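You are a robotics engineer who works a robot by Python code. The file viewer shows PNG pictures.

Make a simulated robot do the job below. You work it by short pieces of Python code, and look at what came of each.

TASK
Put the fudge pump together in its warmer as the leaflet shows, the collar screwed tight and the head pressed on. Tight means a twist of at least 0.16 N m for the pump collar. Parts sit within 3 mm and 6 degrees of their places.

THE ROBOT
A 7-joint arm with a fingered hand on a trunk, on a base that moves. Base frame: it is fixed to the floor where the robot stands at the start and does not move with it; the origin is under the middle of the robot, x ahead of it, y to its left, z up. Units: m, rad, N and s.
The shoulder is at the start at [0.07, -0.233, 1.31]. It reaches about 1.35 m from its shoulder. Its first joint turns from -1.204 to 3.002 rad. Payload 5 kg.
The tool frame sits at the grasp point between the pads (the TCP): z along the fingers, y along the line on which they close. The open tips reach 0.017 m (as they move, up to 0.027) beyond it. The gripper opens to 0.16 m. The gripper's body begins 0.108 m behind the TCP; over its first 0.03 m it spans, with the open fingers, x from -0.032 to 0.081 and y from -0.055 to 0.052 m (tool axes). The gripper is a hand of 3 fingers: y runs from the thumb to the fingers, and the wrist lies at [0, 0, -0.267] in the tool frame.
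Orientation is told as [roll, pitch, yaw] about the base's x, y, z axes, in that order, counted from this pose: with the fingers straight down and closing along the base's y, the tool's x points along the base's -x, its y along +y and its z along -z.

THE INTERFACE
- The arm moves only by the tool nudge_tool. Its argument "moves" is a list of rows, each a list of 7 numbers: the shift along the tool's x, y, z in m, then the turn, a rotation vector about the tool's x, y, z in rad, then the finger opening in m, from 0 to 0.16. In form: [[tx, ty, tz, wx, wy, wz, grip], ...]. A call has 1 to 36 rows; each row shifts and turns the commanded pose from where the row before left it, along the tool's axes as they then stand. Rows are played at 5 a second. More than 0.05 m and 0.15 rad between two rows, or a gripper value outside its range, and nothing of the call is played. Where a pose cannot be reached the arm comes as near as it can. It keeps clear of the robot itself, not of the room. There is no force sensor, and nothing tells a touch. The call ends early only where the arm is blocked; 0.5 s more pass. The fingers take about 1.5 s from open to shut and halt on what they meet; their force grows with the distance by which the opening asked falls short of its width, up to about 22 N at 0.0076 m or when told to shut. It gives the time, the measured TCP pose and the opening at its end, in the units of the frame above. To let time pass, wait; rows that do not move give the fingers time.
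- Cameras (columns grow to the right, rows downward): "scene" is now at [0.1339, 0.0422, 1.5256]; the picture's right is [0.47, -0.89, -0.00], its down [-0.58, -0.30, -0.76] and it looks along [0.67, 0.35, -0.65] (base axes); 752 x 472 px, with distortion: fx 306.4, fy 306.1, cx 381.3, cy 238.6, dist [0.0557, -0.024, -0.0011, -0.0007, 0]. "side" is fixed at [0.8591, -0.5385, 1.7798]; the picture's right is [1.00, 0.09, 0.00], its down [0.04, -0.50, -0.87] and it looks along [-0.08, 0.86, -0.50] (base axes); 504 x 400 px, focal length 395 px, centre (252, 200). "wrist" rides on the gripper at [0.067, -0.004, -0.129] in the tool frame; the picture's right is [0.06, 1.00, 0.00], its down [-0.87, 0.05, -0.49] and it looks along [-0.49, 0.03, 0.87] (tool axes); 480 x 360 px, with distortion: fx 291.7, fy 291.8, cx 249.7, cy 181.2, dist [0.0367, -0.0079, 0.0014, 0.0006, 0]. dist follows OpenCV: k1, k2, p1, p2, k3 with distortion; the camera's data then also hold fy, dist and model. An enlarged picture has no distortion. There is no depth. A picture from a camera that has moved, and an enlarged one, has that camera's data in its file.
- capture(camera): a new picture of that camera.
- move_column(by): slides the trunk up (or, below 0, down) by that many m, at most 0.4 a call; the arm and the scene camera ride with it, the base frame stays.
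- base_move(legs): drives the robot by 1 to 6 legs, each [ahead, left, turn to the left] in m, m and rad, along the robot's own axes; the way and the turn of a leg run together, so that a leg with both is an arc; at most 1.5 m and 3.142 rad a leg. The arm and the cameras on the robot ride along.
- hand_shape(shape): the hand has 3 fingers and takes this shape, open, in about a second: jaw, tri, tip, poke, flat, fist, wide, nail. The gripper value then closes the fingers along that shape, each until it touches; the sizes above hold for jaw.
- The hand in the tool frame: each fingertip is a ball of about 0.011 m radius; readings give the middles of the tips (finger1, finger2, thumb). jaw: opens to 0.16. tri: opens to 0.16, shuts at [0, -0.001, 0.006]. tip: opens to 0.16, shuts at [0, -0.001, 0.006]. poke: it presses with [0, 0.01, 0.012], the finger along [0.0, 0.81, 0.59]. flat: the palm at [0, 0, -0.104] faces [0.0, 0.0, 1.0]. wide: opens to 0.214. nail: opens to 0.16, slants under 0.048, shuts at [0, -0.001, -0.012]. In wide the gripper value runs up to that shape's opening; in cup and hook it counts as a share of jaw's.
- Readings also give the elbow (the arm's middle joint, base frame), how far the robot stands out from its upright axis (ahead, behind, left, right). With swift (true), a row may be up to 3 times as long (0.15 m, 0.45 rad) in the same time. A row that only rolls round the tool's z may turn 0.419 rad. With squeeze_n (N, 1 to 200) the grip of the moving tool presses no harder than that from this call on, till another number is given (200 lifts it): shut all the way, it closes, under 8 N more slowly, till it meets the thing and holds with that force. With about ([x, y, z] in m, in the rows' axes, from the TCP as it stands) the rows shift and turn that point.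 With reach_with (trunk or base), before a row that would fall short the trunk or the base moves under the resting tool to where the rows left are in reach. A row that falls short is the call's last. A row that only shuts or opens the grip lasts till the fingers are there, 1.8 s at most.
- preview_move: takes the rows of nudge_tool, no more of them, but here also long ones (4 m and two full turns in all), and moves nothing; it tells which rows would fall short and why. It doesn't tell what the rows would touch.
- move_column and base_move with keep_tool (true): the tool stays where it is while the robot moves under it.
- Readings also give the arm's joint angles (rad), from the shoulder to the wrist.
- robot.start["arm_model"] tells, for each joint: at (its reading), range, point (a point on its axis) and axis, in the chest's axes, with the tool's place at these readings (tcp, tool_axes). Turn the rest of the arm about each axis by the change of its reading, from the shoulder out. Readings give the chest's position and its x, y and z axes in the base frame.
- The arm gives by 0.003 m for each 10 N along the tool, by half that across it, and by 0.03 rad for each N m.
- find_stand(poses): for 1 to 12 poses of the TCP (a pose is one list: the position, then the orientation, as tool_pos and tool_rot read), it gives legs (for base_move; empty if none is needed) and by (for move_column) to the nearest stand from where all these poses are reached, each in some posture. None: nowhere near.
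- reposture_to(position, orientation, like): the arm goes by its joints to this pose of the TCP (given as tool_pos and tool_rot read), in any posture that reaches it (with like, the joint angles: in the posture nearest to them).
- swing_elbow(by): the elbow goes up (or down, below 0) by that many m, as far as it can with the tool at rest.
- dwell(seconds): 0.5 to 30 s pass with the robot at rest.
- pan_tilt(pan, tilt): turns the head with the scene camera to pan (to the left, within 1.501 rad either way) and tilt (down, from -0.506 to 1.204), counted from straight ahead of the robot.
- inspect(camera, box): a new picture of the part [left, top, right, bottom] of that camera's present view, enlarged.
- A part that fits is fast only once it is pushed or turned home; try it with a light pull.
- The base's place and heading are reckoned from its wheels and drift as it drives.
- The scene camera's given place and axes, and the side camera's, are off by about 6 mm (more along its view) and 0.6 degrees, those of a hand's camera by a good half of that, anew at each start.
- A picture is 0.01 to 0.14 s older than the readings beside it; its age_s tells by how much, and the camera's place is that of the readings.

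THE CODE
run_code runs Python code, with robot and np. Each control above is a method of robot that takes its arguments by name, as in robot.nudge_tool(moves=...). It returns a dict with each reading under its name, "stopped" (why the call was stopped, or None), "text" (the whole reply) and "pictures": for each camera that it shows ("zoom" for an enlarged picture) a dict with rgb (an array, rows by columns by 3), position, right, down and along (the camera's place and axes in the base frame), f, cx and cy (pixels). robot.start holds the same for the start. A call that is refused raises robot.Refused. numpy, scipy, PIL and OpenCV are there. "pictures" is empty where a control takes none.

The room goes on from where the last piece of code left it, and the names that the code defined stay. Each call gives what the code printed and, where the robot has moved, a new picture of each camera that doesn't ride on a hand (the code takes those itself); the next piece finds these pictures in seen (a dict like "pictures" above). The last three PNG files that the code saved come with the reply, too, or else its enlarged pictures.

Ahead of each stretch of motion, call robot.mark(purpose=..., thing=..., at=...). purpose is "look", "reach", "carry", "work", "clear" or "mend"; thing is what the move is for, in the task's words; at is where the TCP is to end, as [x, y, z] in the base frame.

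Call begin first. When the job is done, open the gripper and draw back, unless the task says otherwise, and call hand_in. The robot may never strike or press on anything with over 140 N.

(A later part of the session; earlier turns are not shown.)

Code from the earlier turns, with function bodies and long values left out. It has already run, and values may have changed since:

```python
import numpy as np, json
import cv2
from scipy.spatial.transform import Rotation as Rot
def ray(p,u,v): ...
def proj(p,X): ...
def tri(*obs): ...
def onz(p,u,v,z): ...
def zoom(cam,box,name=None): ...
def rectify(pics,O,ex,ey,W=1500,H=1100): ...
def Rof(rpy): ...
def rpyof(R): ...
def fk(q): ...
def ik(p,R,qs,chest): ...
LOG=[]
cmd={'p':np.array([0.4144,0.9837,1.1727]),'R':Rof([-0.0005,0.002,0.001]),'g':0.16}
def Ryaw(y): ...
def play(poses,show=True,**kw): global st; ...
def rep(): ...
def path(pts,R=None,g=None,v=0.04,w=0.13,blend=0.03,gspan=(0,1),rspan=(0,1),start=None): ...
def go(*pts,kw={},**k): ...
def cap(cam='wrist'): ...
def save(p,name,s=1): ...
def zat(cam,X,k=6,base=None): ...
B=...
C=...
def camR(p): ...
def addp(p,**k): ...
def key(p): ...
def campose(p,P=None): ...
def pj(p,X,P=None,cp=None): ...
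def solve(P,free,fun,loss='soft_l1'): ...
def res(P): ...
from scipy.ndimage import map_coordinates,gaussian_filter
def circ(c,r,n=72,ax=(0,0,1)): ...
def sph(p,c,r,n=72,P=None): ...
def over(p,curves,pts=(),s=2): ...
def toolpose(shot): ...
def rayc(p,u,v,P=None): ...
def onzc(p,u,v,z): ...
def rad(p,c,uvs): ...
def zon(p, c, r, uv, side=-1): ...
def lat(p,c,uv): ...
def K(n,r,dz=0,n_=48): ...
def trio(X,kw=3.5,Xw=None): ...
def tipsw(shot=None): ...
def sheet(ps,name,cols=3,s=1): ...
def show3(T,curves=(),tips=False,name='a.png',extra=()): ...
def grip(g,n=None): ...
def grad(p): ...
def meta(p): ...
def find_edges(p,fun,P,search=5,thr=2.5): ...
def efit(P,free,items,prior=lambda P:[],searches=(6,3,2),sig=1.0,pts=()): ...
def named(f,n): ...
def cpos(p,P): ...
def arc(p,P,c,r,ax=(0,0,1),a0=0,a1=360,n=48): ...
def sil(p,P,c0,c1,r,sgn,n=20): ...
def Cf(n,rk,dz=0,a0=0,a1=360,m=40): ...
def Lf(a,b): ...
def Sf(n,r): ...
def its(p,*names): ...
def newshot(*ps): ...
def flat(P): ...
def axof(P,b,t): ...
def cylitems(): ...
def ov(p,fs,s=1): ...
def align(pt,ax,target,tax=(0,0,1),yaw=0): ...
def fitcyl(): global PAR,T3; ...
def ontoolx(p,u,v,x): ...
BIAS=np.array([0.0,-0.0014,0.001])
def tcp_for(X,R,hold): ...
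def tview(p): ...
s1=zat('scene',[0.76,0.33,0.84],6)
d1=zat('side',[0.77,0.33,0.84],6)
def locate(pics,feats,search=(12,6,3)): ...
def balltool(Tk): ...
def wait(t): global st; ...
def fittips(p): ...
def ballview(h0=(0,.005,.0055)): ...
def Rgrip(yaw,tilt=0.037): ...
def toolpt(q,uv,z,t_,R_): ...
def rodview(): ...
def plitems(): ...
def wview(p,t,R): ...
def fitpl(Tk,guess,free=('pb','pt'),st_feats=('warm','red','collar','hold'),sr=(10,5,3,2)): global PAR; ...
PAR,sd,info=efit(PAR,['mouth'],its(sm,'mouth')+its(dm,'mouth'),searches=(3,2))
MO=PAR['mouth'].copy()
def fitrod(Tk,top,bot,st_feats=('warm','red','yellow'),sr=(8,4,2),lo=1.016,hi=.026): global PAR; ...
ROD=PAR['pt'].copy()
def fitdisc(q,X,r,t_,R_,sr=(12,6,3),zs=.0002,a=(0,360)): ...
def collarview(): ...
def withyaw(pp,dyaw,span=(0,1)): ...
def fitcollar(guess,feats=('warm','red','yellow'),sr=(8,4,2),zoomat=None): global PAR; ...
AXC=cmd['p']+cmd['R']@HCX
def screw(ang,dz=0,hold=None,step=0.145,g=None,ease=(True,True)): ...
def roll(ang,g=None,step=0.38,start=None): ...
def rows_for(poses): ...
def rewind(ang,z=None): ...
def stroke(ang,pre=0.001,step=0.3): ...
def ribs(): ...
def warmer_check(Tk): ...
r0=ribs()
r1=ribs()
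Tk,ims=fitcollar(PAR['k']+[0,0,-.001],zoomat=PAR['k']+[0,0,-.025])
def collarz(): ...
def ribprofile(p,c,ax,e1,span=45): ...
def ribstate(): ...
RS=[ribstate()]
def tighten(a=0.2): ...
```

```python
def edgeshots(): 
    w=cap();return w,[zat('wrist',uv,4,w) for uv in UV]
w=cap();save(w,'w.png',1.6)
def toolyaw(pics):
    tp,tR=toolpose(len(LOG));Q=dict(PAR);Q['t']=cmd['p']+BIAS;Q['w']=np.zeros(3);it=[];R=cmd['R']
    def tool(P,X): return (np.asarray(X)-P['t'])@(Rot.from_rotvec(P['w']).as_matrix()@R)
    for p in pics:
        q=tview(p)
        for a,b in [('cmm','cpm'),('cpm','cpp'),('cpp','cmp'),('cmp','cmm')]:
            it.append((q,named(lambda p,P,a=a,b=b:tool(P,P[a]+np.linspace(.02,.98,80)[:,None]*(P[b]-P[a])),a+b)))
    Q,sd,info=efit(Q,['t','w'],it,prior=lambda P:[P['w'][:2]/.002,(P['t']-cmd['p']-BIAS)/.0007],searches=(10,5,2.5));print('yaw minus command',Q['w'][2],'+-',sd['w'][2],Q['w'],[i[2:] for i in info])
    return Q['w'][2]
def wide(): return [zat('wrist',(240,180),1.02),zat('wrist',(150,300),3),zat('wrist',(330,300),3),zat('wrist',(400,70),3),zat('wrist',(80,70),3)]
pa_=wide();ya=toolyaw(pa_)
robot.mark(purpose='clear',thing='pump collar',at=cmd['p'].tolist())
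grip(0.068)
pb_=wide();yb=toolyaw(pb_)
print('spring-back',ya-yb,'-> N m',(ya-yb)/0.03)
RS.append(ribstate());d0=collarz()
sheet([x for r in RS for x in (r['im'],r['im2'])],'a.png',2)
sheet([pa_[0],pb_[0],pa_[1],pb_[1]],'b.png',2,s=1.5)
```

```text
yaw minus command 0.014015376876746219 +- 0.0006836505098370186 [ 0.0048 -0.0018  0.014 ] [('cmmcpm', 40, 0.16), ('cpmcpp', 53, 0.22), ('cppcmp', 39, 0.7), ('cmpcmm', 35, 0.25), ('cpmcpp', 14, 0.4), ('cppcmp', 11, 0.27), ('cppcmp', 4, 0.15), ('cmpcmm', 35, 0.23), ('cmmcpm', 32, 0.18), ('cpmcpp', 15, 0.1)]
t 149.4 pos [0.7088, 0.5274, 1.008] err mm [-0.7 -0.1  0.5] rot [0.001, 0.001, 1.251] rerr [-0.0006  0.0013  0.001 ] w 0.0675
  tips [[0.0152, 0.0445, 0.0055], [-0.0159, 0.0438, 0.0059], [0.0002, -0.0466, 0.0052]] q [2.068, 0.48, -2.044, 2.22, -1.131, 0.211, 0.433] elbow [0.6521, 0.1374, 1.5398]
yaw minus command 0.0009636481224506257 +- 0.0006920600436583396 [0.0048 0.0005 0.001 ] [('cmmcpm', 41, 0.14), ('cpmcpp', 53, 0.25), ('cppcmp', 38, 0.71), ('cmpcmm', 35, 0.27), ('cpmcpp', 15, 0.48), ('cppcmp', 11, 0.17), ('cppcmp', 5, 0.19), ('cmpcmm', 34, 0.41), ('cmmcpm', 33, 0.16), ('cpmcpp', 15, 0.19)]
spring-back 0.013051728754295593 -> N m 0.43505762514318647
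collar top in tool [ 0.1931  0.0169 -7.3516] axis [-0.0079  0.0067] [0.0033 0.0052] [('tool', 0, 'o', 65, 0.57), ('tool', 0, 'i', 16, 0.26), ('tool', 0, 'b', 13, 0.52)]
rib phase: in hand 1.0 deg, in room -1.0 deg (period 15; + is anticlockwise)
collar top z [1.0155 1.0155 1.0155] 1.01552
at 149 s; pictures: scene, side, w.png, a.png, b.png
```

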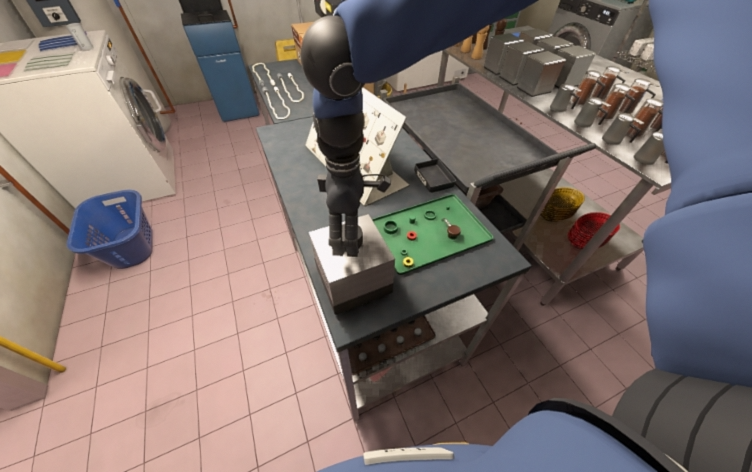

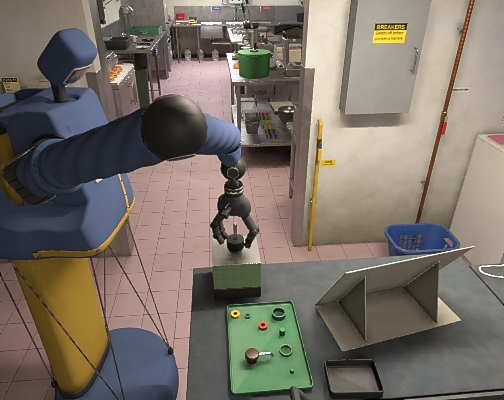

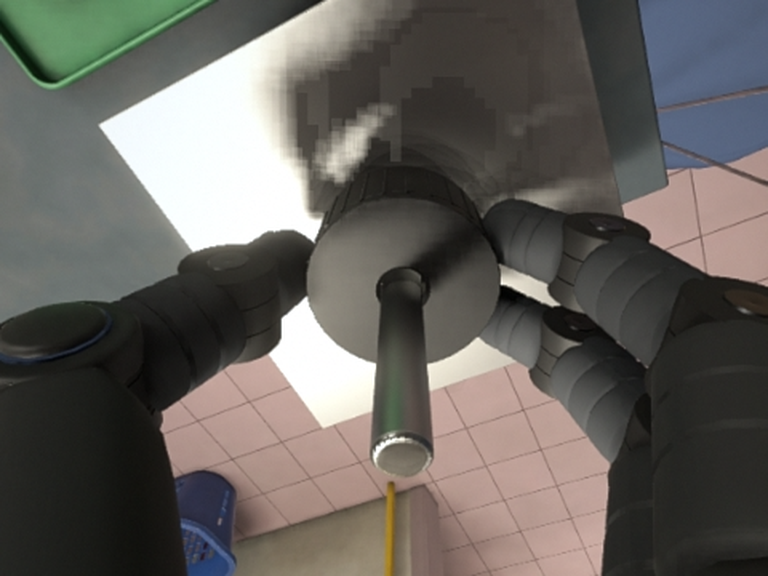

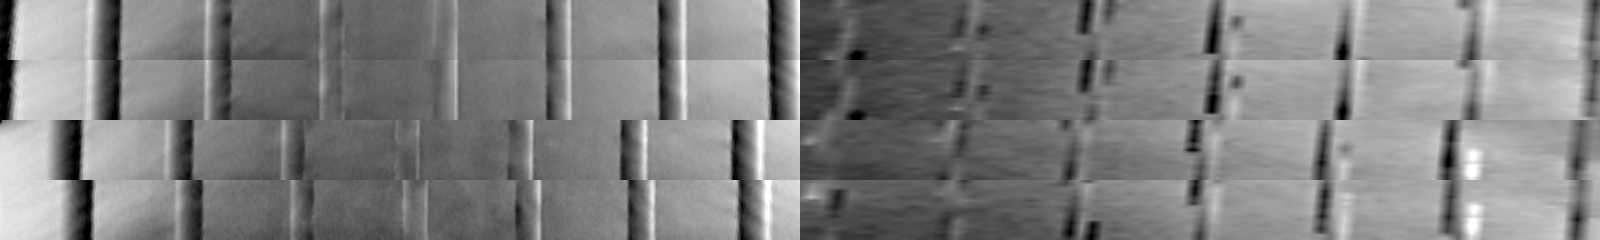

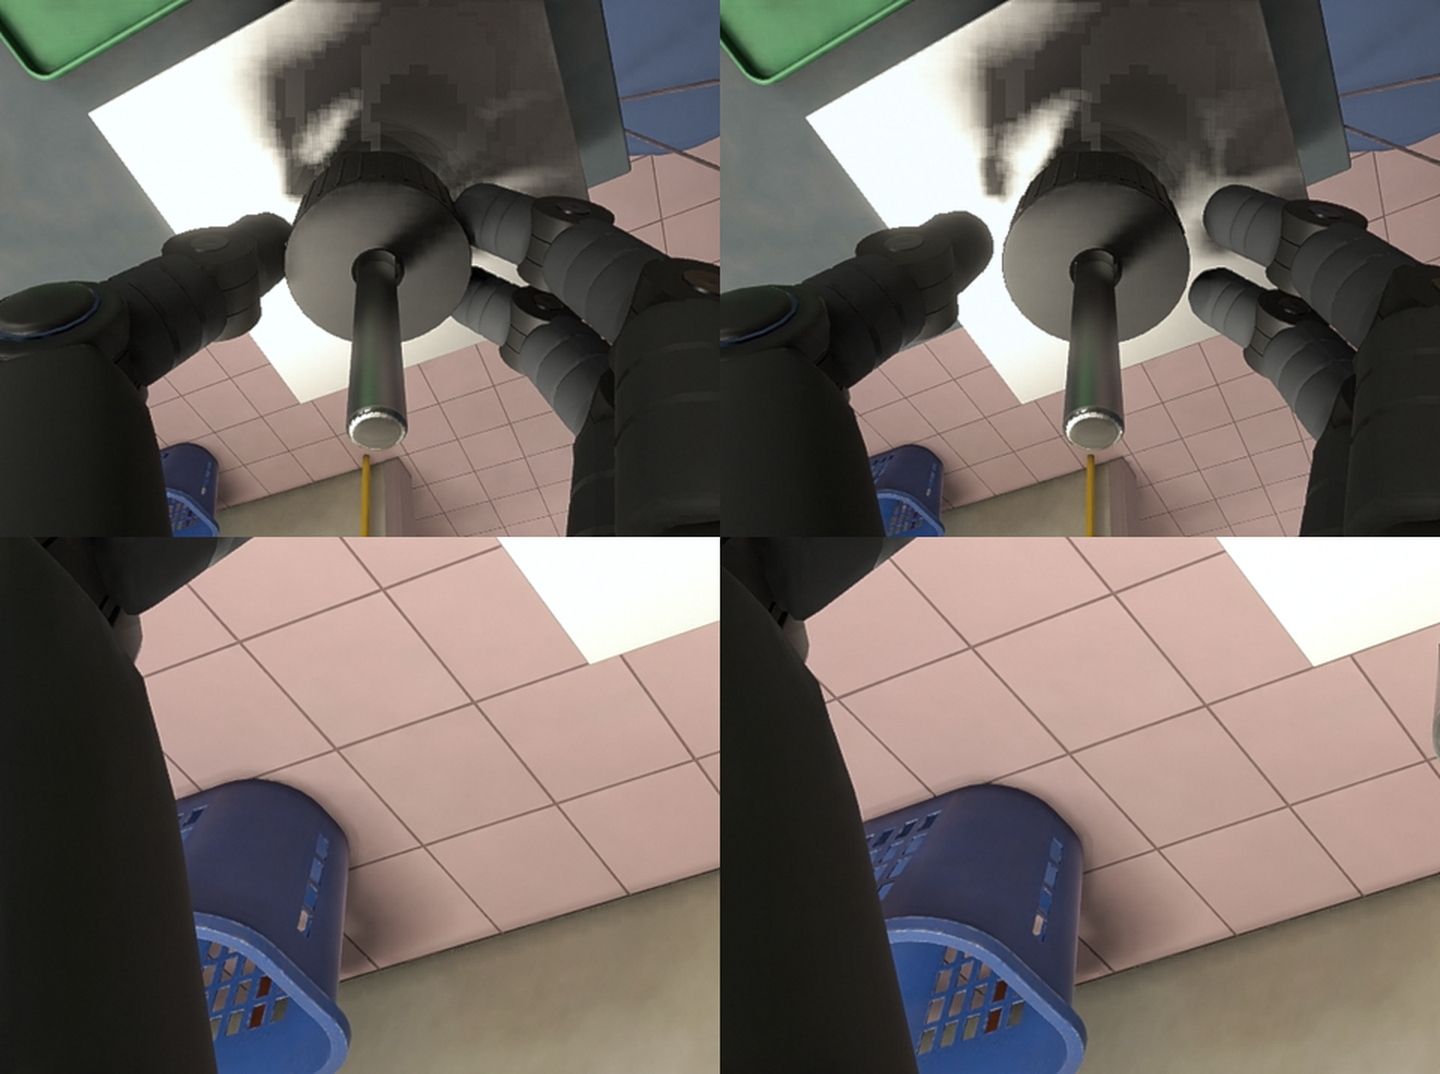

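```python
s2=zat('scene',[0.76,0.35,0.84],6);PAR,sd,info=efit(PAR,newshot(s2),its(s2,'warm','red','yellow','hold'),searches=(6,3))
d2=C['front']
def tric(*obs):
    A_=np.zeros((3,3));b=np.zeros(3)
    for p,u,v in obs:
        o,d=rayc(p,u,v);M=np.eye(3)-np.outer(d,d);A_+=M;b+=M@o
    return np.linalg.solve(A_,b)
c0=tric((B['front'],228,381),(d2,133,84));print('rim corner',c0)
for z in (0.831,0.833):
    print(z,[onzc(d2,*uv,z)[:2] for uv in [(129,100),(139,380),(160,78),(390,62)]],[onzc(B['front'],*uv,z)[:2] for uv in [(260,380),(740,203),(205,350),(70,72)]])
print('spring peg top',tric((s1,0,0),(d1,0,0)) if False else '')
sheet([over(s2,[],s=1),over(d2,[],s=1.2)],'a.png',2)
```

```text
rim corner [0.6969 0.4012 0.8346]
0.831 [array([0.6962, 0.3933]), array([0.7264, 0.2135]), array([0.7109, 0.4111]), array([0.8365, 0.4343])] [array([0.6958, 0.3857]), array([0.7411, 0.1238]), array([0.7175, 0.4054]), array([0.9036, 0.4252])]
0.833 [array([0.6966, 0.3913]), array([0.7267, 0.2119]), array([0.7113, 0.4091]), array([0.8366, 0.4322])] [array([0.6945, 0.3863]), array([0.7397, 0.1251]), array([0.7162, 0.4059]), array([0.9017, 0.4257])]
spring peg top
at 149 s; pictures: a.png
```

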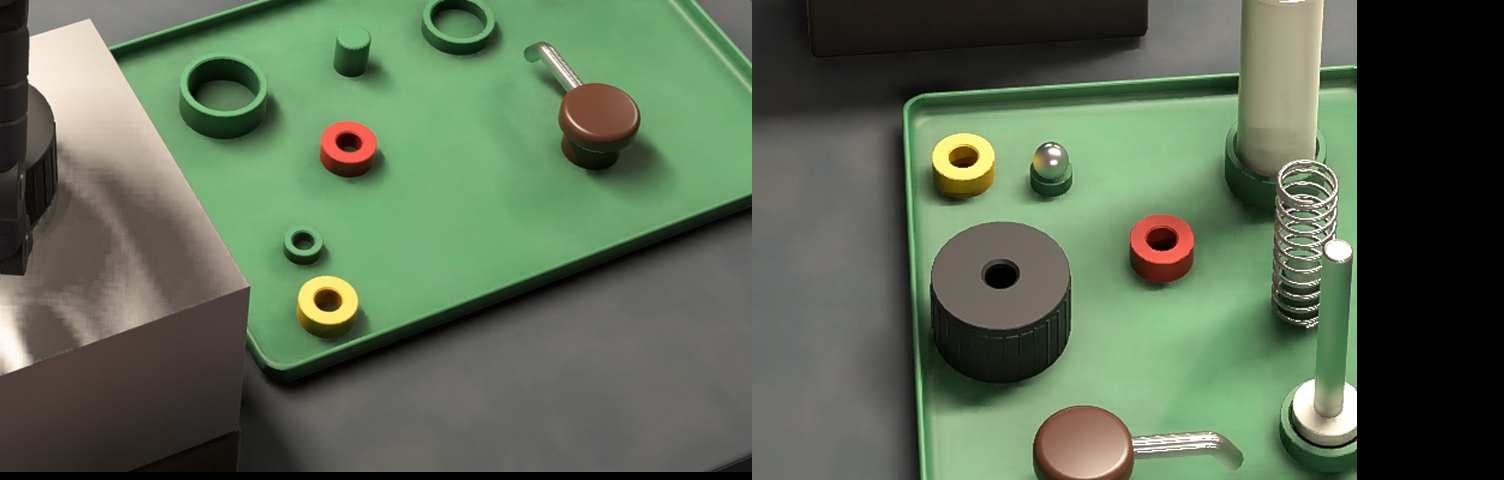

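```python
TZ=0.8247
def handpts(w):
    h=w/2+0.011;P=[]
    def seg(a,b,ra,rb,n=8):
        for t in np.linspace(0,1,n): P.append([*(np.array(a)*(1-t)+np.array(b)*t),ra*(1-t)+rb*t])
    for x in (.015,-.015):
        a,b,c,d=(x,h,.0062),(x,h+.018,-.0135),(x,.045+h*.45,-.051),(x,.035,-.1)
        seg(a,b,.0103,.0125);seg(b,c,.0125,.013);seg(c,d,.013,.014)
    a,b,c,d=(0,-h-.0005,.0048),(0,-h-.0125,-.0175),(0,-.049-h*.45,-.052),(0,-.038,-.1)
    seg(a,b,.0115,.014);seg(b,c,.014,.017);seg(c,d,.017,.017)
    seg((0,-.025,-.13),(0,.022,-.13),.034,.034);seg((.03,-.004,-.145),(.076,-.004,-.143),.012,.019);seg((-.036,0,-.14),(-.036,0,-.15),.02,.02)
    return np.array(P)
def segd(X,a,b):
    a,b=np.array(a),np.array(b);t=np.clip((X[:,:2]-a)@(b-a)/((b-a)@(b-a)),0,1);return np.linalg.norm(X[:,:2]-a-t[:,None]*(b-a),axis=1)
def prism(dh,dz): return np.where((dh<0)&(dz<0),np.maximum(dh,dz),np.hypot(np.maximum(dh,0),np.maximum(dz,0)))
def clear(p,R,w,extra=()):
    H=handpts(w);X=p+H[:,:3]@R.T;r=H[:,3];o={}
    o['rimx']=prism(segd(X,(.6948,.402),(.742,.122))-.002,X[:,2]-.8325)
    o['rimy']=prism(segd(X,(.70,.408),(.90,.4447))-.002,X[:,2]-.8325)
    e1=PAR['cpm']-PAR['cmm'];e1/=np.linalg.norm(e1);e2=np.cross([0,0,1],e1);c=(PAR['cmm']+PAR['cpp'])/2
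    o['warmer']=prism(prism(np.abs((X-c)@e1)-.0785,np.abs((X-c)@e2)-.0785),X[:,2]-.9698)
    for n,c,rr,zt in [('cup',(.7642,.3686),.0097,.8315),('hold',(.8633,.3817),.0223,.8418),('speg',(.8765,.308),.008,.846),('phold',(.8883,.2443),.019,.834),('peg',(.905,.177),.005,.836),*extra]:
        o[n]=prism(np.linalg.norm(X[:,:2]-c,axis=1)-rr,X[:,2]-zt)
    return {k:round(float((v-r).min()*1e3),1) for k,v in o.items()}
HEADOBS=[('head',(.7922,.208),.0205,.8535)]
for n in ('red','yellow'):
    print(n)
    for yaw in np.arange(-1.4,3.6,0.2):
        R=Rgrip(yaw,0.03);p=np.array([*PAR[n][:2],0.8357])-R@np.array([0,.0035,.0055])
        c=clear(p,R,0.031,HEADOBS);k=sorted(c,key=c.get)[:3];print(round(yaw,1),[(j,c[j]) for j in k])
```

```text
red
-1.4 [('hold', 3.2), ('speg', 5.2), ('cup', 27.9)]
-1.2 [('hold', 1.1), ('speg', 9.9), ('cup', 34.3)]
-1.0 [('hold', 1.6), ('speg', 16.4), ('cup', 40.4)]
-0.8 [('hold', 4.1), ('speg', 23.2), ('cup', 39.3)]
-0.6 [('hold', 2.9), ('speg', 29.2), ('cup', 33.9)]
-0.4 [('hold', 1.1), ('cup', 28.7), ('speg', 34.4)]
-0.2 [('hold', 1.6), ('cup', 24.0), ('head', 35.5)]
-0.0 [('hold', 4.6), ('cup', 19.5), ('head', 37.3)]
0.2 [('hold', 9.6), ('cup', 15.7), ('speg', 34.4)]
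0.4 [('cup', 13.4), ('hold', 15.6), ('speg', 26.6)]
0.6 [('cup', 13.4), ('speg', 18.7), ('hold', 21.4)]
0.8 [('speg', 11.5), ('cup', 15.6), ('hold', 26.6)]
1.0 [('speg', 5.9), ('cup', 16.4), ('hold', 32.0)]
1.2 [('speg', 3.4), ('cup', 13.7), ('hold', 32.0)]
1.4 [('speg', 4.7), ('cup', 13.2), ('hold', 24.9)]
1.6 [('speg', 9.5), ('cup', 15.0), ('hold', 17.5)]
1.8 [('hold', 10.5), ('speg', 16.4), ('cup', 18.6)]
2.0 [('hold', 4.6), ('cup', 22.9), ('speg', 24.2)]
2.2 [('hold', 0.7), ('cup', 27.6), ('speg', 32.0)]
2.4 [('hold', -0.7), ('cup', 32.7), ('speg', 39.5)]
2.6 [('hold', 0.6), ('cup', 38.1), ('speg', 41.6)]
2.8 [('hold', 4.4), ('speg', 36.1), ('cup', 41.8)]
3.0 [('hold', 10.1), ('speg', 30.8), ('cup', 35.7)]
3.2 [('hold', 17.1), ('speg', 25.3), ('cup', 29.4)]
3.4 [('speg', 18.5), ('cup', 23.1), ('hold', 24.4)]
yellow
-1.4 [('rimx', -6.3), ('warmer', -4.6), ('cup', -1.5)]
-1.2 [('rimx', -6.8), ('cup', -4.7), ('warmer', -3.4)]
-1.0 [('rimx', -8.0), ('cup', -5.6), ('warmer', 0.3)]
-0.8 [('rimx', -8.5), ('cup', -4.6), ('rimy', 4.8)]
-0.6 [('rimx', -8.3), ('cup', -1.3), ('rimy', 2.9)]
-0.4 [('rimx', -5.0), ('rimy', 2.0), ('cup', 3.4)]
-0.2 [('rimx', 0.1), ('rimy', 2.0), ('cup', 8.7)]
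-0.0 [('rimx', 1.4), ('rimy', 3.0), ('warmer', 12.4)]
0.2 [('rimx', -3.1), ('rimy', 4.4), ('warmer', 13.9)]
0.4 [('rimx', -6.4), ('rimy', 2.8), ('warmer', 12.2)]
0.6 [('rimx', -7.1), ('rimy', 2.0), ('cup', 12.4)]
0.8 [('rimx', -7.1), ('rimy', 2.1), ('cup', 6.5)]
1.0 [('rimx', -7.0), ('cup', 0.6), ('rimy', 3.1)]
1.2 [('rimx', -6.9), ('cup', -4.7), ('rimy', 5.3)]
1.4 [('cup', -7.5), ('rimx', -7.1), ('rimy', 8.5)]
1.6 [('cup', -7.5), ('rimx', -7.1), ('rimy', 12.7)]
1.8 [('rimx', -7.1), ('cup', -6.9), ('rimy', 17.6)]
2.0 [('rimx', -7.1), ('cup', -2.8), ('rimy', 21.6)]
2.2 [('rimx', -6.9), ('cup', 2.8), ('rimy', 15.5)]
2.4 [('rimx', -6.9), ('cup', 8.7), ('rimy', 10.1)]
2.6 [('rimx', -7.1), ('rimy', 5.7), ('warmer', 12.3)]
2.8 [('rimx', -7.1), ('rimy', 2.4), ('warmer', 4.6)]
3.0 [('rimx', -7.0), ('warmer', -0.8), ('rimy', 0.1)]
3.2 [('rimx', -4.5), ('warmer', -3.7), ('rimy', -1.1)]
3.4 [('warmer', -4.0), ('rimy', -1.2), ('rimx', -0.4)]
at 149 s; pictures: none, as the robot has not moved
```

```python
Rr=Rgrip(0.4,0.03);HOLDR=np.array([0.0003,0.0032,0.0055])
pr_=tcp_for([*PAR['red'][:2],0.8357],Rr,HOLDR);print(pr_)
robot.mark(purpose='reach',thing='red ring',at=pr_.tolist())
x,y,z=cmd['p']
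go((x,y,1.125),(0.775,0.41,1.09),(pr_[0]-.004,pr_[1]+0.008,0.95),pr_+[0,0,0.02],R=Rr,g=0.031,v=0.036,blend=0.035,gspan=(0.3,0.7),rspan=(0.1,0.8))
def ringlook(X,sr=(14,6,3)):
    w=zat('wrist',(250,165),3);q=tview(w);t_,R_=cmd['p']+BIAS,cmd['R']
    h,im=fitdisc(q,X,[.0139,.0070],t_,R_,sr=sr,zs=.002);return h,im,w
h,im,w=ringlook(PAR['red'])
sheet([im,zat('scene',PAR['red'],6)],'a.png',2)
```

```text
[0.8175 0.3278 0.8401]
t 153.0 pos [0.8168, 0.3272, 0.8596] err mm [-0.7 -0.6 -0.5] rot [0.028, -0.002, 0.398] rerr [-0.0011 -0.0026 -0.002 ] w 0.0311
  tips [[0.0144, 0.0273, 0.0077], [-0.0159, 0.0256, 0.0063], [-0.0006, -0.0278, 0.0045]] q [1.85, 0.773, -2.169, 1.95, -1.112, 0.058, 0.73] elbow [0.6057, -0.0039, 1.4056]
expected [ 0.3     2.6104 25.1458] seen [-0.4995  2.6813 25.8528] [('tool', 0, 'm', 48, 0.48), ('tool', 0, 'm', 48, 0.86)]
at 153 s; pictures: scene, side, a.png
```

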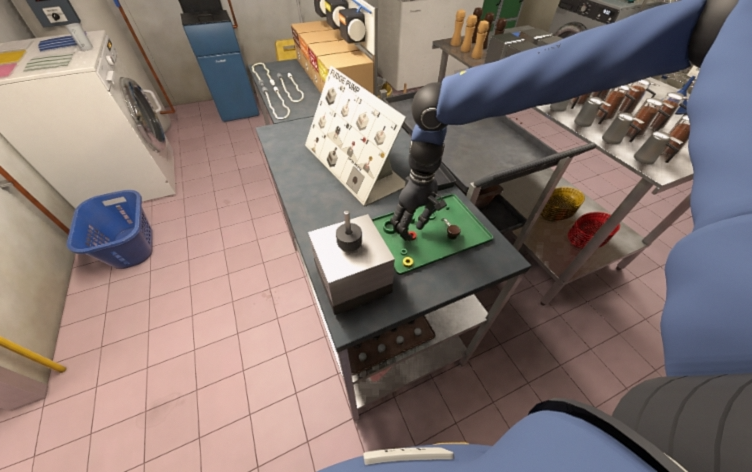

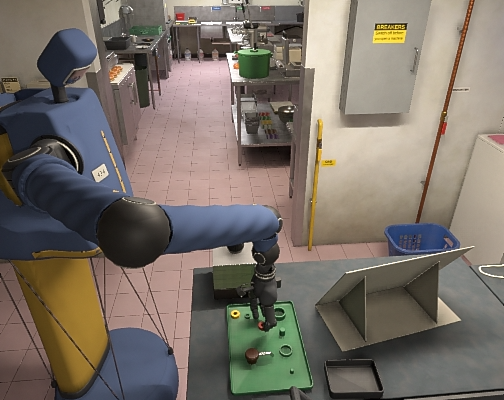

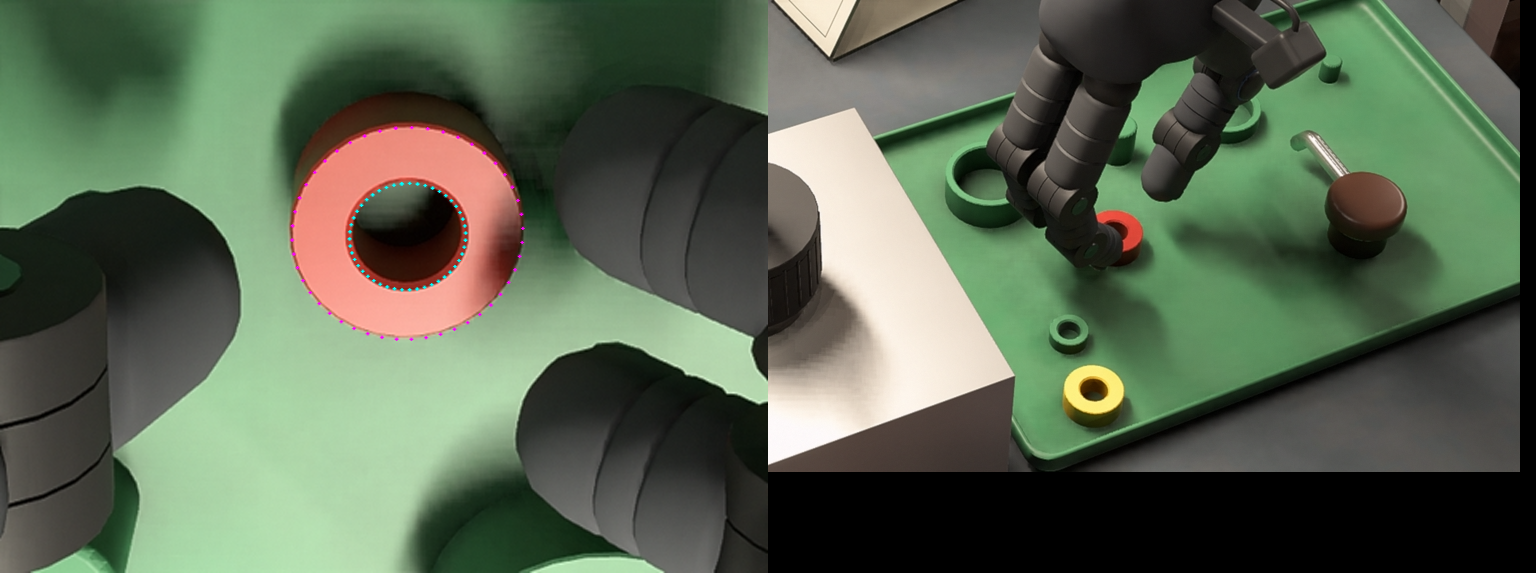

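```python
p0=cmd['p']+cmd['R']@np.array([-0.0003,0,0])
play([(p0+[0,0,-dz],cmd['R'],0.031) for dz in (0.004,0.011,0.017,0.0205)])
def ringhand(guess=(0.0003,.0033,.0052),sr=(12,5,2.5),rin=.0074):
    w=zat('wrist',(254,172),3);q=tview(w);Q=dict(PAR);Q['h']=np.array(guess,float);a0=cmd['R'].T@np.array([0,0,1.]);Q['a']=a0[:2].copy()
    ax=lambda P:np.array([P['a'][0],P['a'][1],-1.])
    fs=[named(lambda p,P:arc(p,P,P['h']-ax(P)*.0004,.0140,ax(P),90,270,n=40),'o'),named(lambda p,P:arc(p,P,P['h'],.0136,ax(P),-70,70,n=30),'o2'),named(lambda p,P:arc(p,P,P['h'],rin,ax(P),n=36),'i'),named(lambda p,P:arc(p,P,P['h']-ax(P)*.0110,.0140,ax(P),-55,55,24),'b')]
    Q,sd,info=efit(Q,['h','a'],[(q,f) for f in fs],prior=lambda P:[(P['a']-a0[:2])/.03,(P['h'][2:]-guess[2])/.002],searches=sr)
    print('ring top in tool',Q['h']*1e3,'axis in room',cmd['R']@ax(Q),sd['a'],[i[3:] for i in info])
    return Q['h'],ax(Q),over(q,[f(q,Q) for f in fs],s=1.6)
h,a,im0=ringhand()
grip(0.019,2.5)
h,a,im1=ringhand(h)
sheet([im0,im1],'a.png',2)
```

```text
t 154.3 pos [0.8184, 0.3278, 0.8427] err mm [ 0.6 -0.1  3.1] rot [0.023, -0.001, 0.399] rerr [-0.0061 -0.0036 -0.001 ] w 0.0316
  tips [[0.0144, 0.0273, 0.0077], [-0.0159, 0.0256, 0.0063], [0.0001, -0.0269, 0.0036]] q [1.822, 0.768, -2.173, 1.937, -1.098, 0.035, 0.723] elbow [0.6097, 0.0024, 1.3934]
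ring top in tool [1.1197 3.0609 6.6883] axis in room [0.0185 0.0085 1.0005] [0.0045 0.0063] [(40, 0.38), (30, 0.24), (36, 0.23), (22, 0.2)]
t 155.0 pos [0.8186, 0.3273, 0.8419] err mm [ 0.8 -0.6  2.3] rot [0.02, -0.002, 0.398] rerr [-0.0084 -0.0057 -0.002 ] w 0.0217
  tips [[0.0155, 0.0207, 0.0059], [-0.0145, 0.0196, 0.0061], [0.0001, -0.0225, 0.0059]] q [1.824, 0.766, -2.173, 1.936, -1.1, 0.031, 0.724] elbow [0.6117, 0.0004, 1.3952]
ring top in tool [0.4234 2.0635 7.4745] axis in room [ 0.0236 -0.0012  1.0001] [0.0047 0.0068] [(37, 0.35), (27, 0.23), (36, 0.4), (20, 0.32)]
at 155 s; pictures: scene, side, a.png
```

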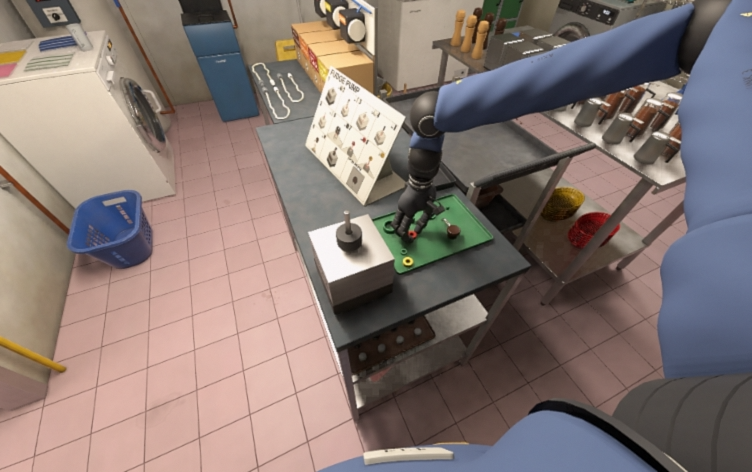

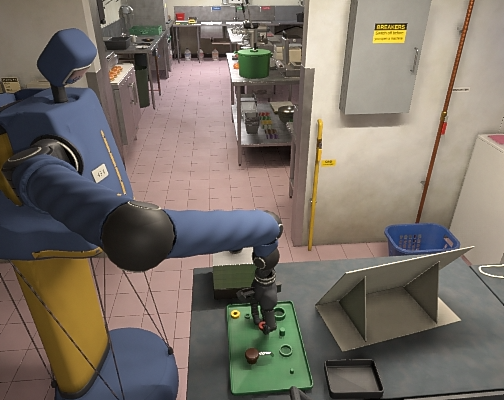

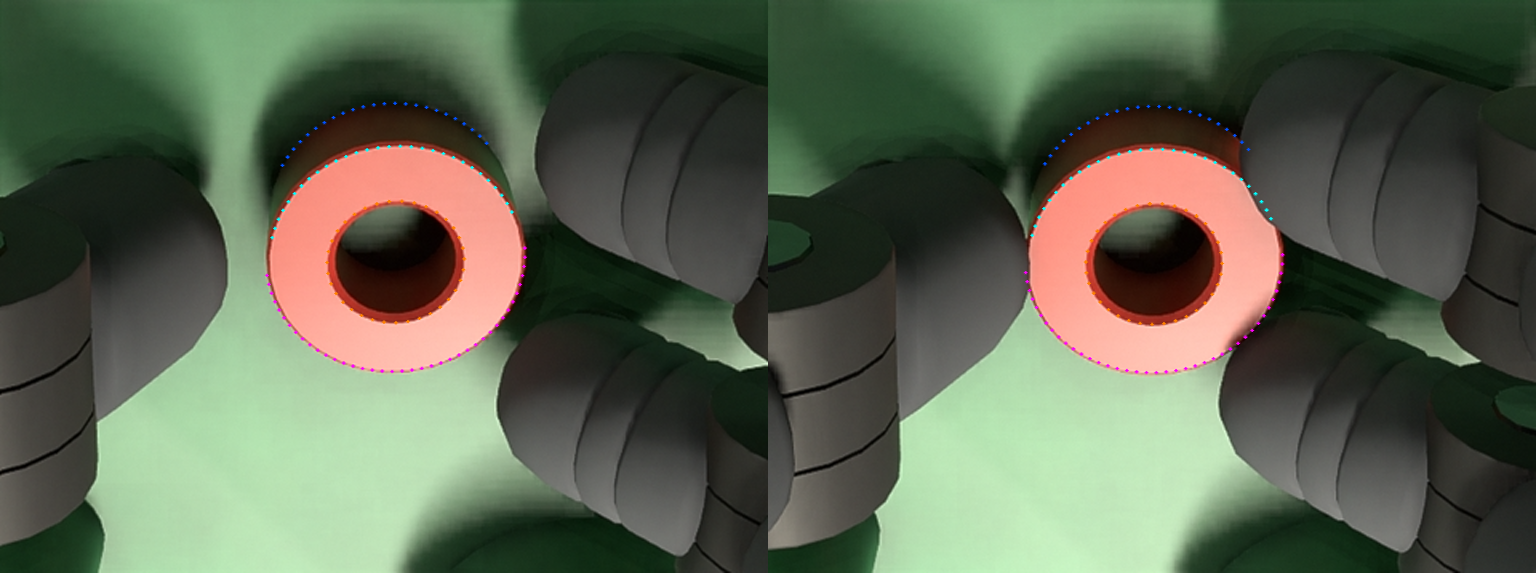

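```python
robot.mark(purpose='carry',thing='red ring',at=[0.709,0.524,1.033])
p0=cmd['p'].copy()
play([(p0+[0,0,dz],cmd['R'],cmd['g']) for dz in (0.003,0.008,0.015,0.02)])
h,a,im2=ringhand(h);w2=zat('wrist',(254,172),3);print(fittips(w2)[0])
sheet([im1,im2,over(zat('scene',cmd['p'],6),[],s=2)[200:780,400:1160],over(zat('side',cmd['p'],6),[],s=3)[300:880,380:1140]],'a.png',2)
```

```text
t 156.2 pos [0.8182, 0.3291, 0.8597] err mm [0.4 1.2 0.1] rot [0.029, -0.002, 0.396] rerr [-0.0001 -0.0022 -0.004 ] w 0.0205
  tips [[0.0157, 0.0187, 0.0054], [-0.0155, 0.0194, 0.0056], [0.0011, -0.0221, 0.0038]] q [1.843, 0.777, -2.159, 1.948, -1.117, 0.054, 0.728] elbow [0.6069, -0.0025, 1.4003]
ring top in tool [0.8188 2.3587 6.8471] axis in room [-0.0123  0.0261  1.0013] [0.0047 0.0069] [(36, 0.51), (23, 0.2), (36, 0.26), (23, 0.24)]
[[ 15.7091  19.576 ]
 [-14.7221  19.3229]
 [ -0.0786 -21.3369]]
at 156 s; pictures: scene, side, a.png
```

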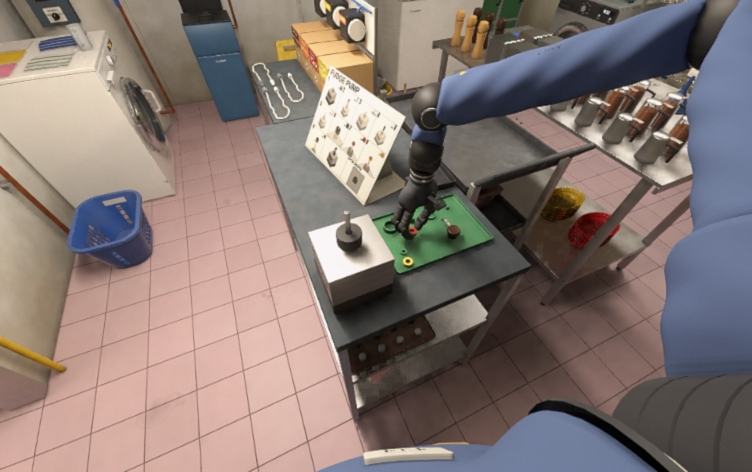

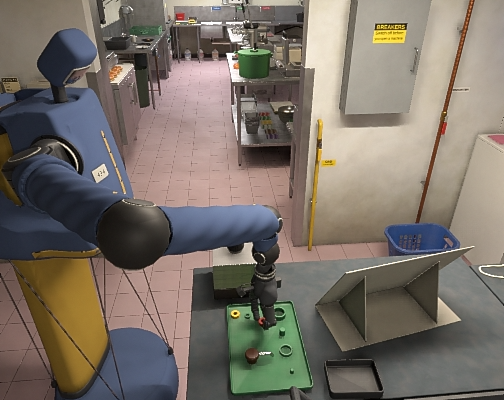

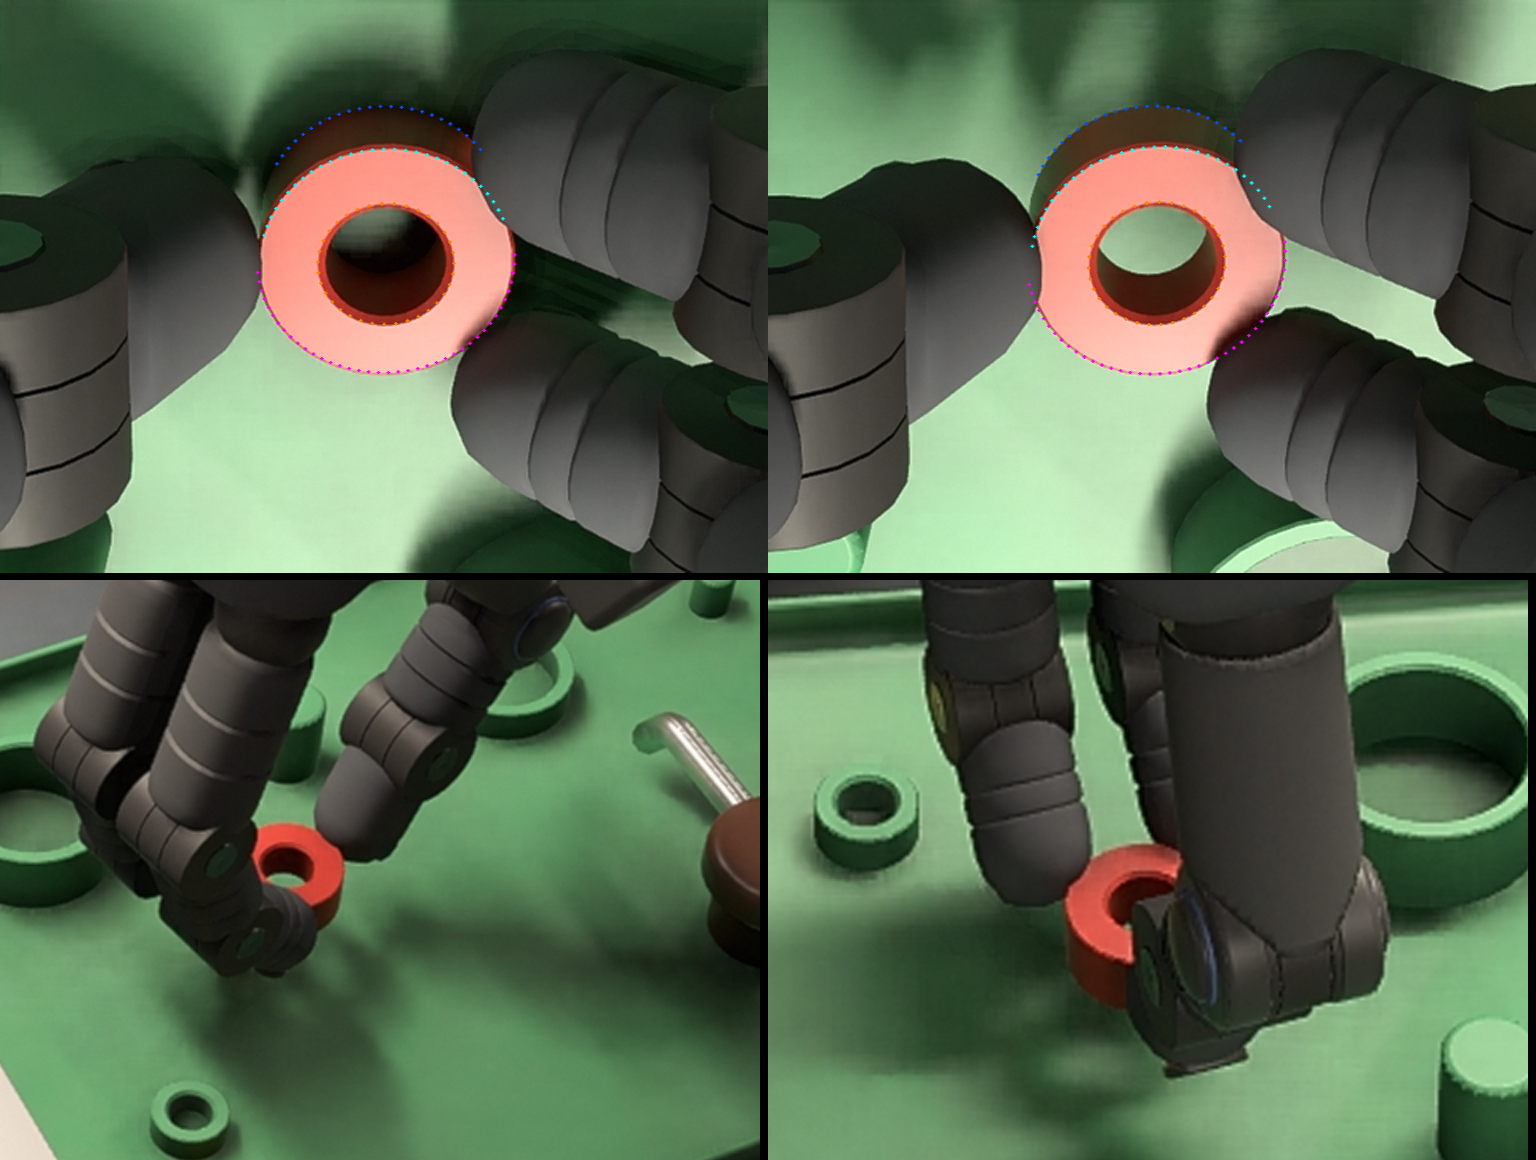

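```python
def rodnow(top=None,lo=1.03):
    Tk={'s':zat('scene',MO+[0,0,.04],6),'d':zat('side',MO+[0,0,.04],6)}
    top=ROD if top is None else top
    fr=fitrod(Tk,top,np.r_[MO[:2],top[2]-.1038],sr=(5,3,2),hi=.004,lo=lo,st_feats=('warm','hold'))
    return Tk,[ov(Tk['s'],fr,2.5)[150:850,550:1340],ov(Tk['d'],fr,3)[200:900,350:1140]]
Tk,ims=rodnow();ROD=PAR['pt'].copy();sheet(ims,'b.png',2,s=.7)
Rr2=Rgrip(-0.05,0.045)
hr=np.array([0.0006,0.0024,0.0066])
p7=tcp_for(ROD+[0,0,0.005+0.0113],Rr2,hr);print(p7)
x,y,z=cmd['p']
go((x-.003,y+0.003,1.0),(0.765,0.43,1.125),(p7[0]+.006,p7[1]-0.012,1.12),p7,R=Rr2,v=0.028,blend=0.06,rspan=(0.15,0.85))
def ringover(hg,base_z=1.0155):
    h,a,im=ringhand(hg)
    w=zat('wrist',(250,120),2.2);q=tview(w);R_=cmd['R'];t_=cmd['p']+BIAS;axv=R_.T@np.array([0,0,1.])
    Q=dict(PAR);Q['h']=R_.T@(np.array([.7090,.5262,base_z])-t_);h0=Q['h'].copy()
    fs=[named(lambda p,P:arc(p,P,P['h'],.0287,axv,-110,110,60),'o'),named(lambda p,P:arc(p,P,P['h']-axv*.032,.0288,axv,-50,50,30),'b')]
    Q,sd,info=efit(Q,['h'],[(q,f) for f in fs],prior=lambda P:[(P['h'][2:]-h0[2])/.0004],searches=(10,5,2.5))
    t=np.array([.7090,.5262,base_z])-R_@Q['h'];X=t+R_@h;ax=R_@a/np.linalg.norm(a)
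    print('tool minus cmd',(t-cmd['p'])*1e3,[i[3:] for i in info]);print('ring bottom minus rod top (wrist) mm',(X-ax*.0113-ROD)*1e3)
    s=zat('scene',ROD,6);d=zat('side',ROD,6);global PAR_
    PAR.update(efit(PAR,newshot(s),its(s,'warm','hold'),searches=(6,3))[0])
    cw=[circ(X-ax*.0004,.014,40,ax),circ(X-ax*.011,.014,40,ax),circ(ROD-[0,0,.001],.0058,20)]
    sheet([im,over(q,[f(q,Q) for f in fs],s=1.6),over(s,cw,s=3)[350:950,750:1500],over(d,cw,s=3.5)[350:950,500:1250]],'a.png',2)
    return X,ax,h
X,ax,h=ringover(h)
```

```text
[('scene', 69, 'sil1', 18, 0.27), ('scene', 69, 'sil-1', 15, 0.25), ('scene', 69, 'top', 15, 0.67)]
top [0.6943 0.5282 1.0904] bottom [0.7093 0.5262 0.9877] axis [-0.1443  0.0192  0.9893]
[0.6948 0.5269 1.1122]
t 160.1 pos [0.6948, 0.5267, 1.1135] err mm [ 0.  -0.2  1.3] rot [0.041, 0.002, -0.045] rerr [-0.0039  0.0022  0.005 ] w 0.0191
  tips [[0.0153, 0.0201, 0.0069], [-0.0154, 0.0202, 0.0057], [-0.0007, -0.0215, 0.0056]] q [2.208, 0.545, -1.951, 2.25, -1.166, 0.389, 1.737] elbow [0.6022, 0.1067, 1.5947]
ring top in tool [0.6976 2.7982 7.4854] axis in room [-0.0054 -0.0085  1.0006] [0.0049 0.0072] [(36, 0.26), (23, 0.23), (36, 0.25), (19, 0.37)]
tool minus cmd [ 0.1026 -3.0335  0.6233] [(48, 0.5), (30, 0.26)]
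ring bottom minus rod top (wrist) mm [ 0.0876 -1.0952  3.7573]
at 160 s; pictures: scene, side, b.png, a.png
```

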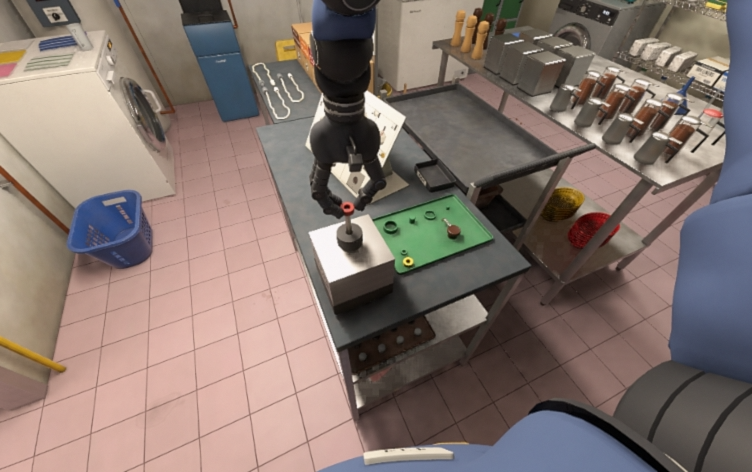

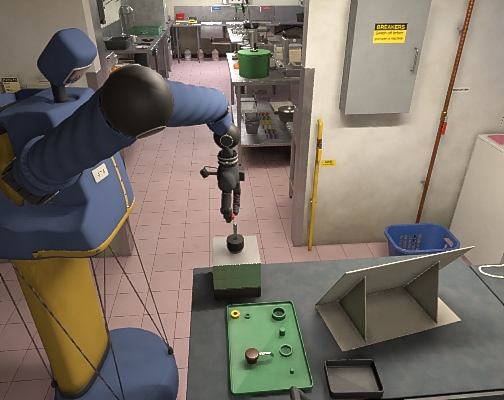

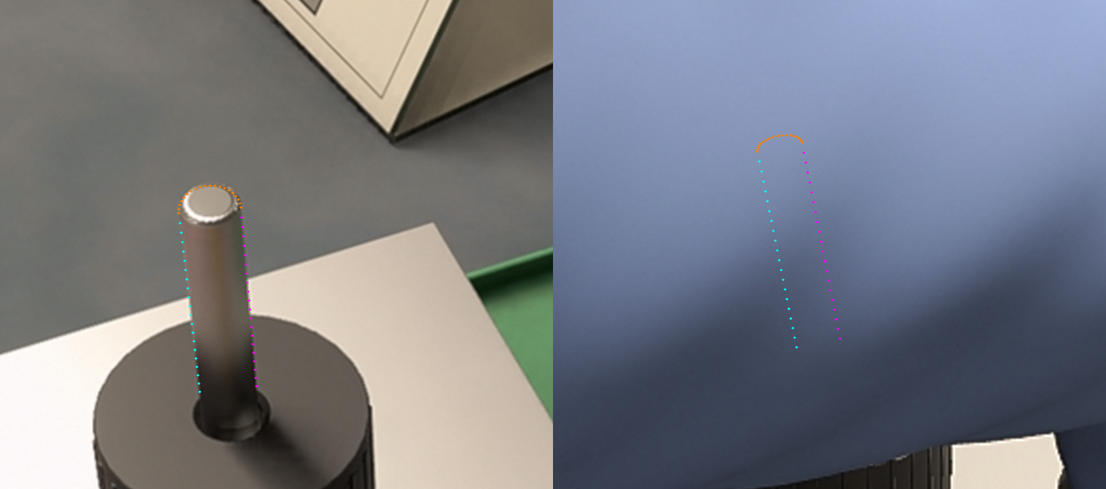

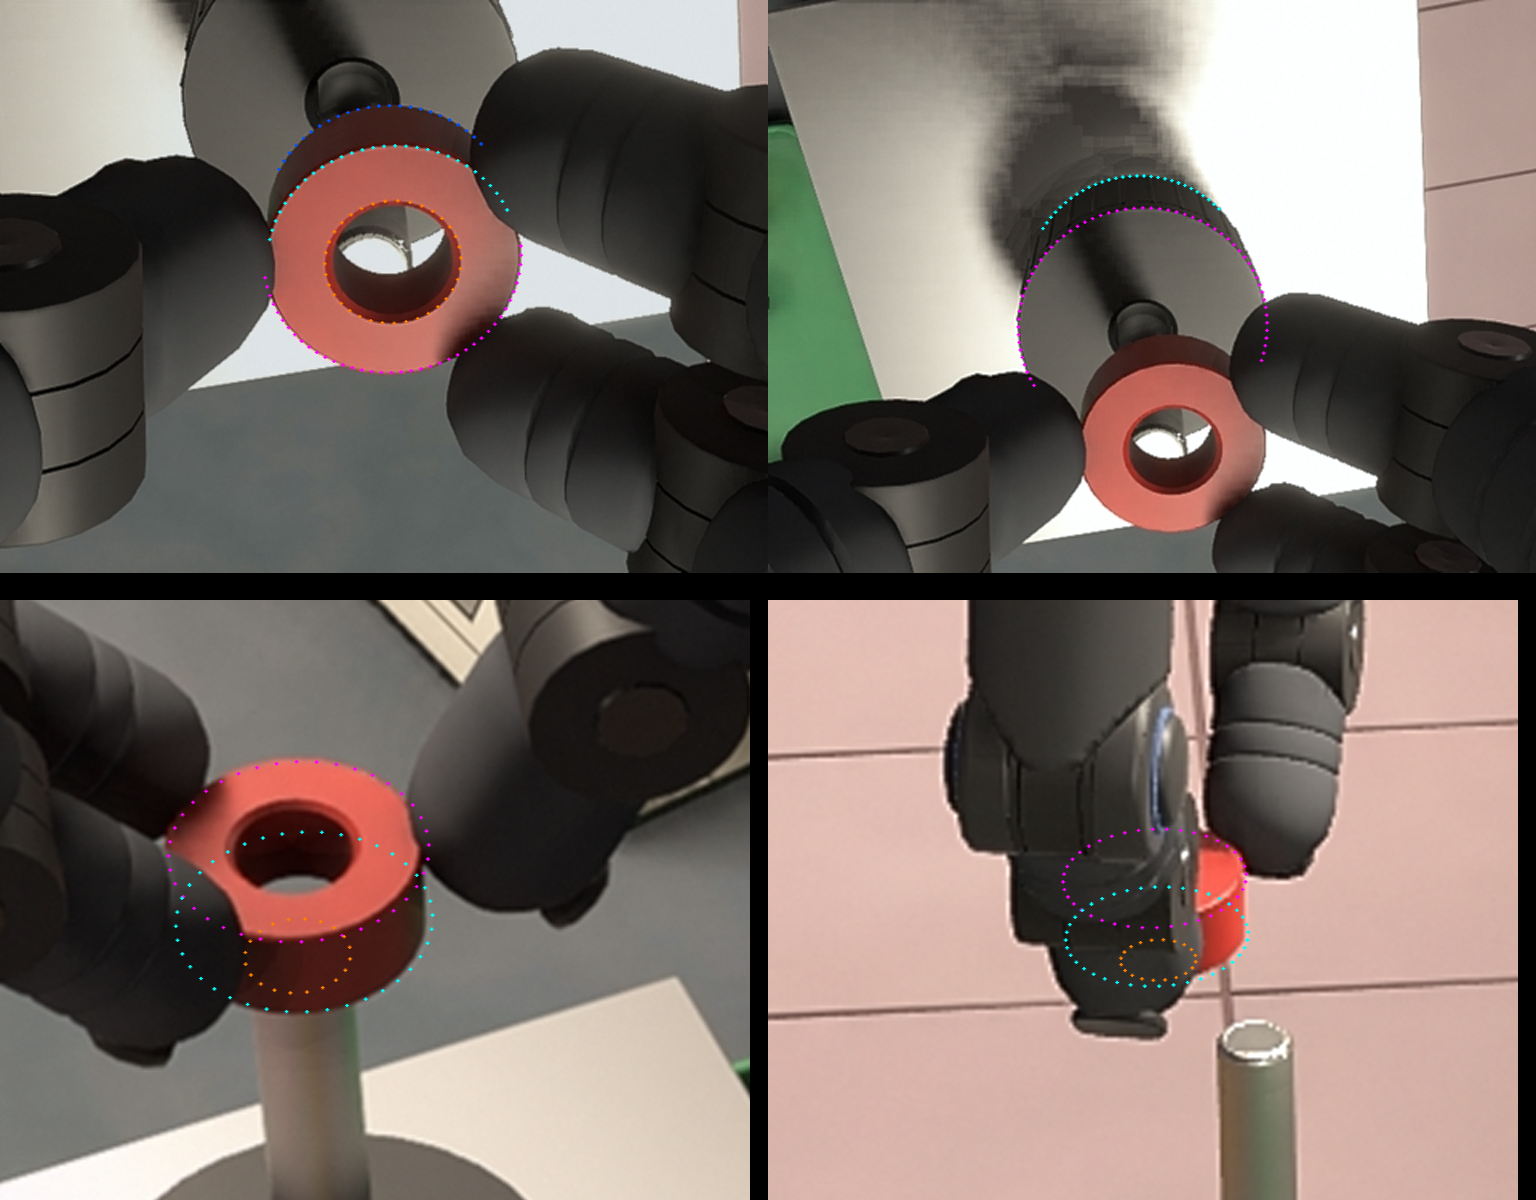

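```python
import inspect as _ins
ROD=np.array([.7092,.5263,1.0772])
Tk,ims=rodnow(top=ROD.copy())
sheet(ims,'a.png',2)
print(PAR.keys())
```

```text
[('scene', 70, 'sil1', 14, 0.23), ('scene', 70, 'sil-1', 12, 0.52), ('side', 70, 'sil1', 18, 0.22), ('side', 70, 'sil-1', 19, 0.25), ('side', 70, 'top', 19, 0.3)]
top [0.7093 0.5265 1.0766] bottom [0.7092 0.5263 0.9728] axis [0.0015 0.0026 1.    ]
dict_keys([('m', 'wrist'), ('m', 'scene'), ('m', 'side'), ('n', 'wrist', 1), 'neck', 'yellow', 'ball', 'red', 'collar', 'cmm', 'cpp', ('n', 'scene', 1), 'cpm', 'cyl', 'rod', 'head', 'peg', 'spring', 'cmp', ('n', 'wrist', 2), ('n', 'scene', 2), 'rn', 'rnc', 'rr', 'rc', 'rcy', 'rci', ('n', 'wrist', 5), ('n', 'scene', 5), 'cb', 'ct', 'rb', ('n', 'wrist', 6), ('n', 'scene', 6), ('n', 'scene', 14), ('n', 'scene', 12), ('n', 'scene', 13), ('n', 'scene', 15), 'hold', 'rho', 'rhi', ('n', 'scene', 29), ('n', 'scene', 32), ('n', 'scene', 36), 'rrod', 'rp', 'hp', ('n', 'scene', 39), 'pt', 'pb', 'mouth', 'rmo', 'rmi', ('n', 'scene', 40), ('n', 'scene', 41), ('n', 'scene', 42), ('n', 'scene', 43), ('n', 'scene', 47), 'k', 'ka', ('n', 'scene', 48), ('n', 'scene', 49), ('n', 'scene', 50), ('n', 'scene', 51), ('n', 'scene', 52), ('n', 'scene', 53), ('n', 'scene', 56), ('n', 'scene', 59), ('n', 'scene', 62), ('n', 'scene', 65), ('n', 'scene', 69), ('n', 'scene', 70)])
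at 160 s; pictures: a.png
```

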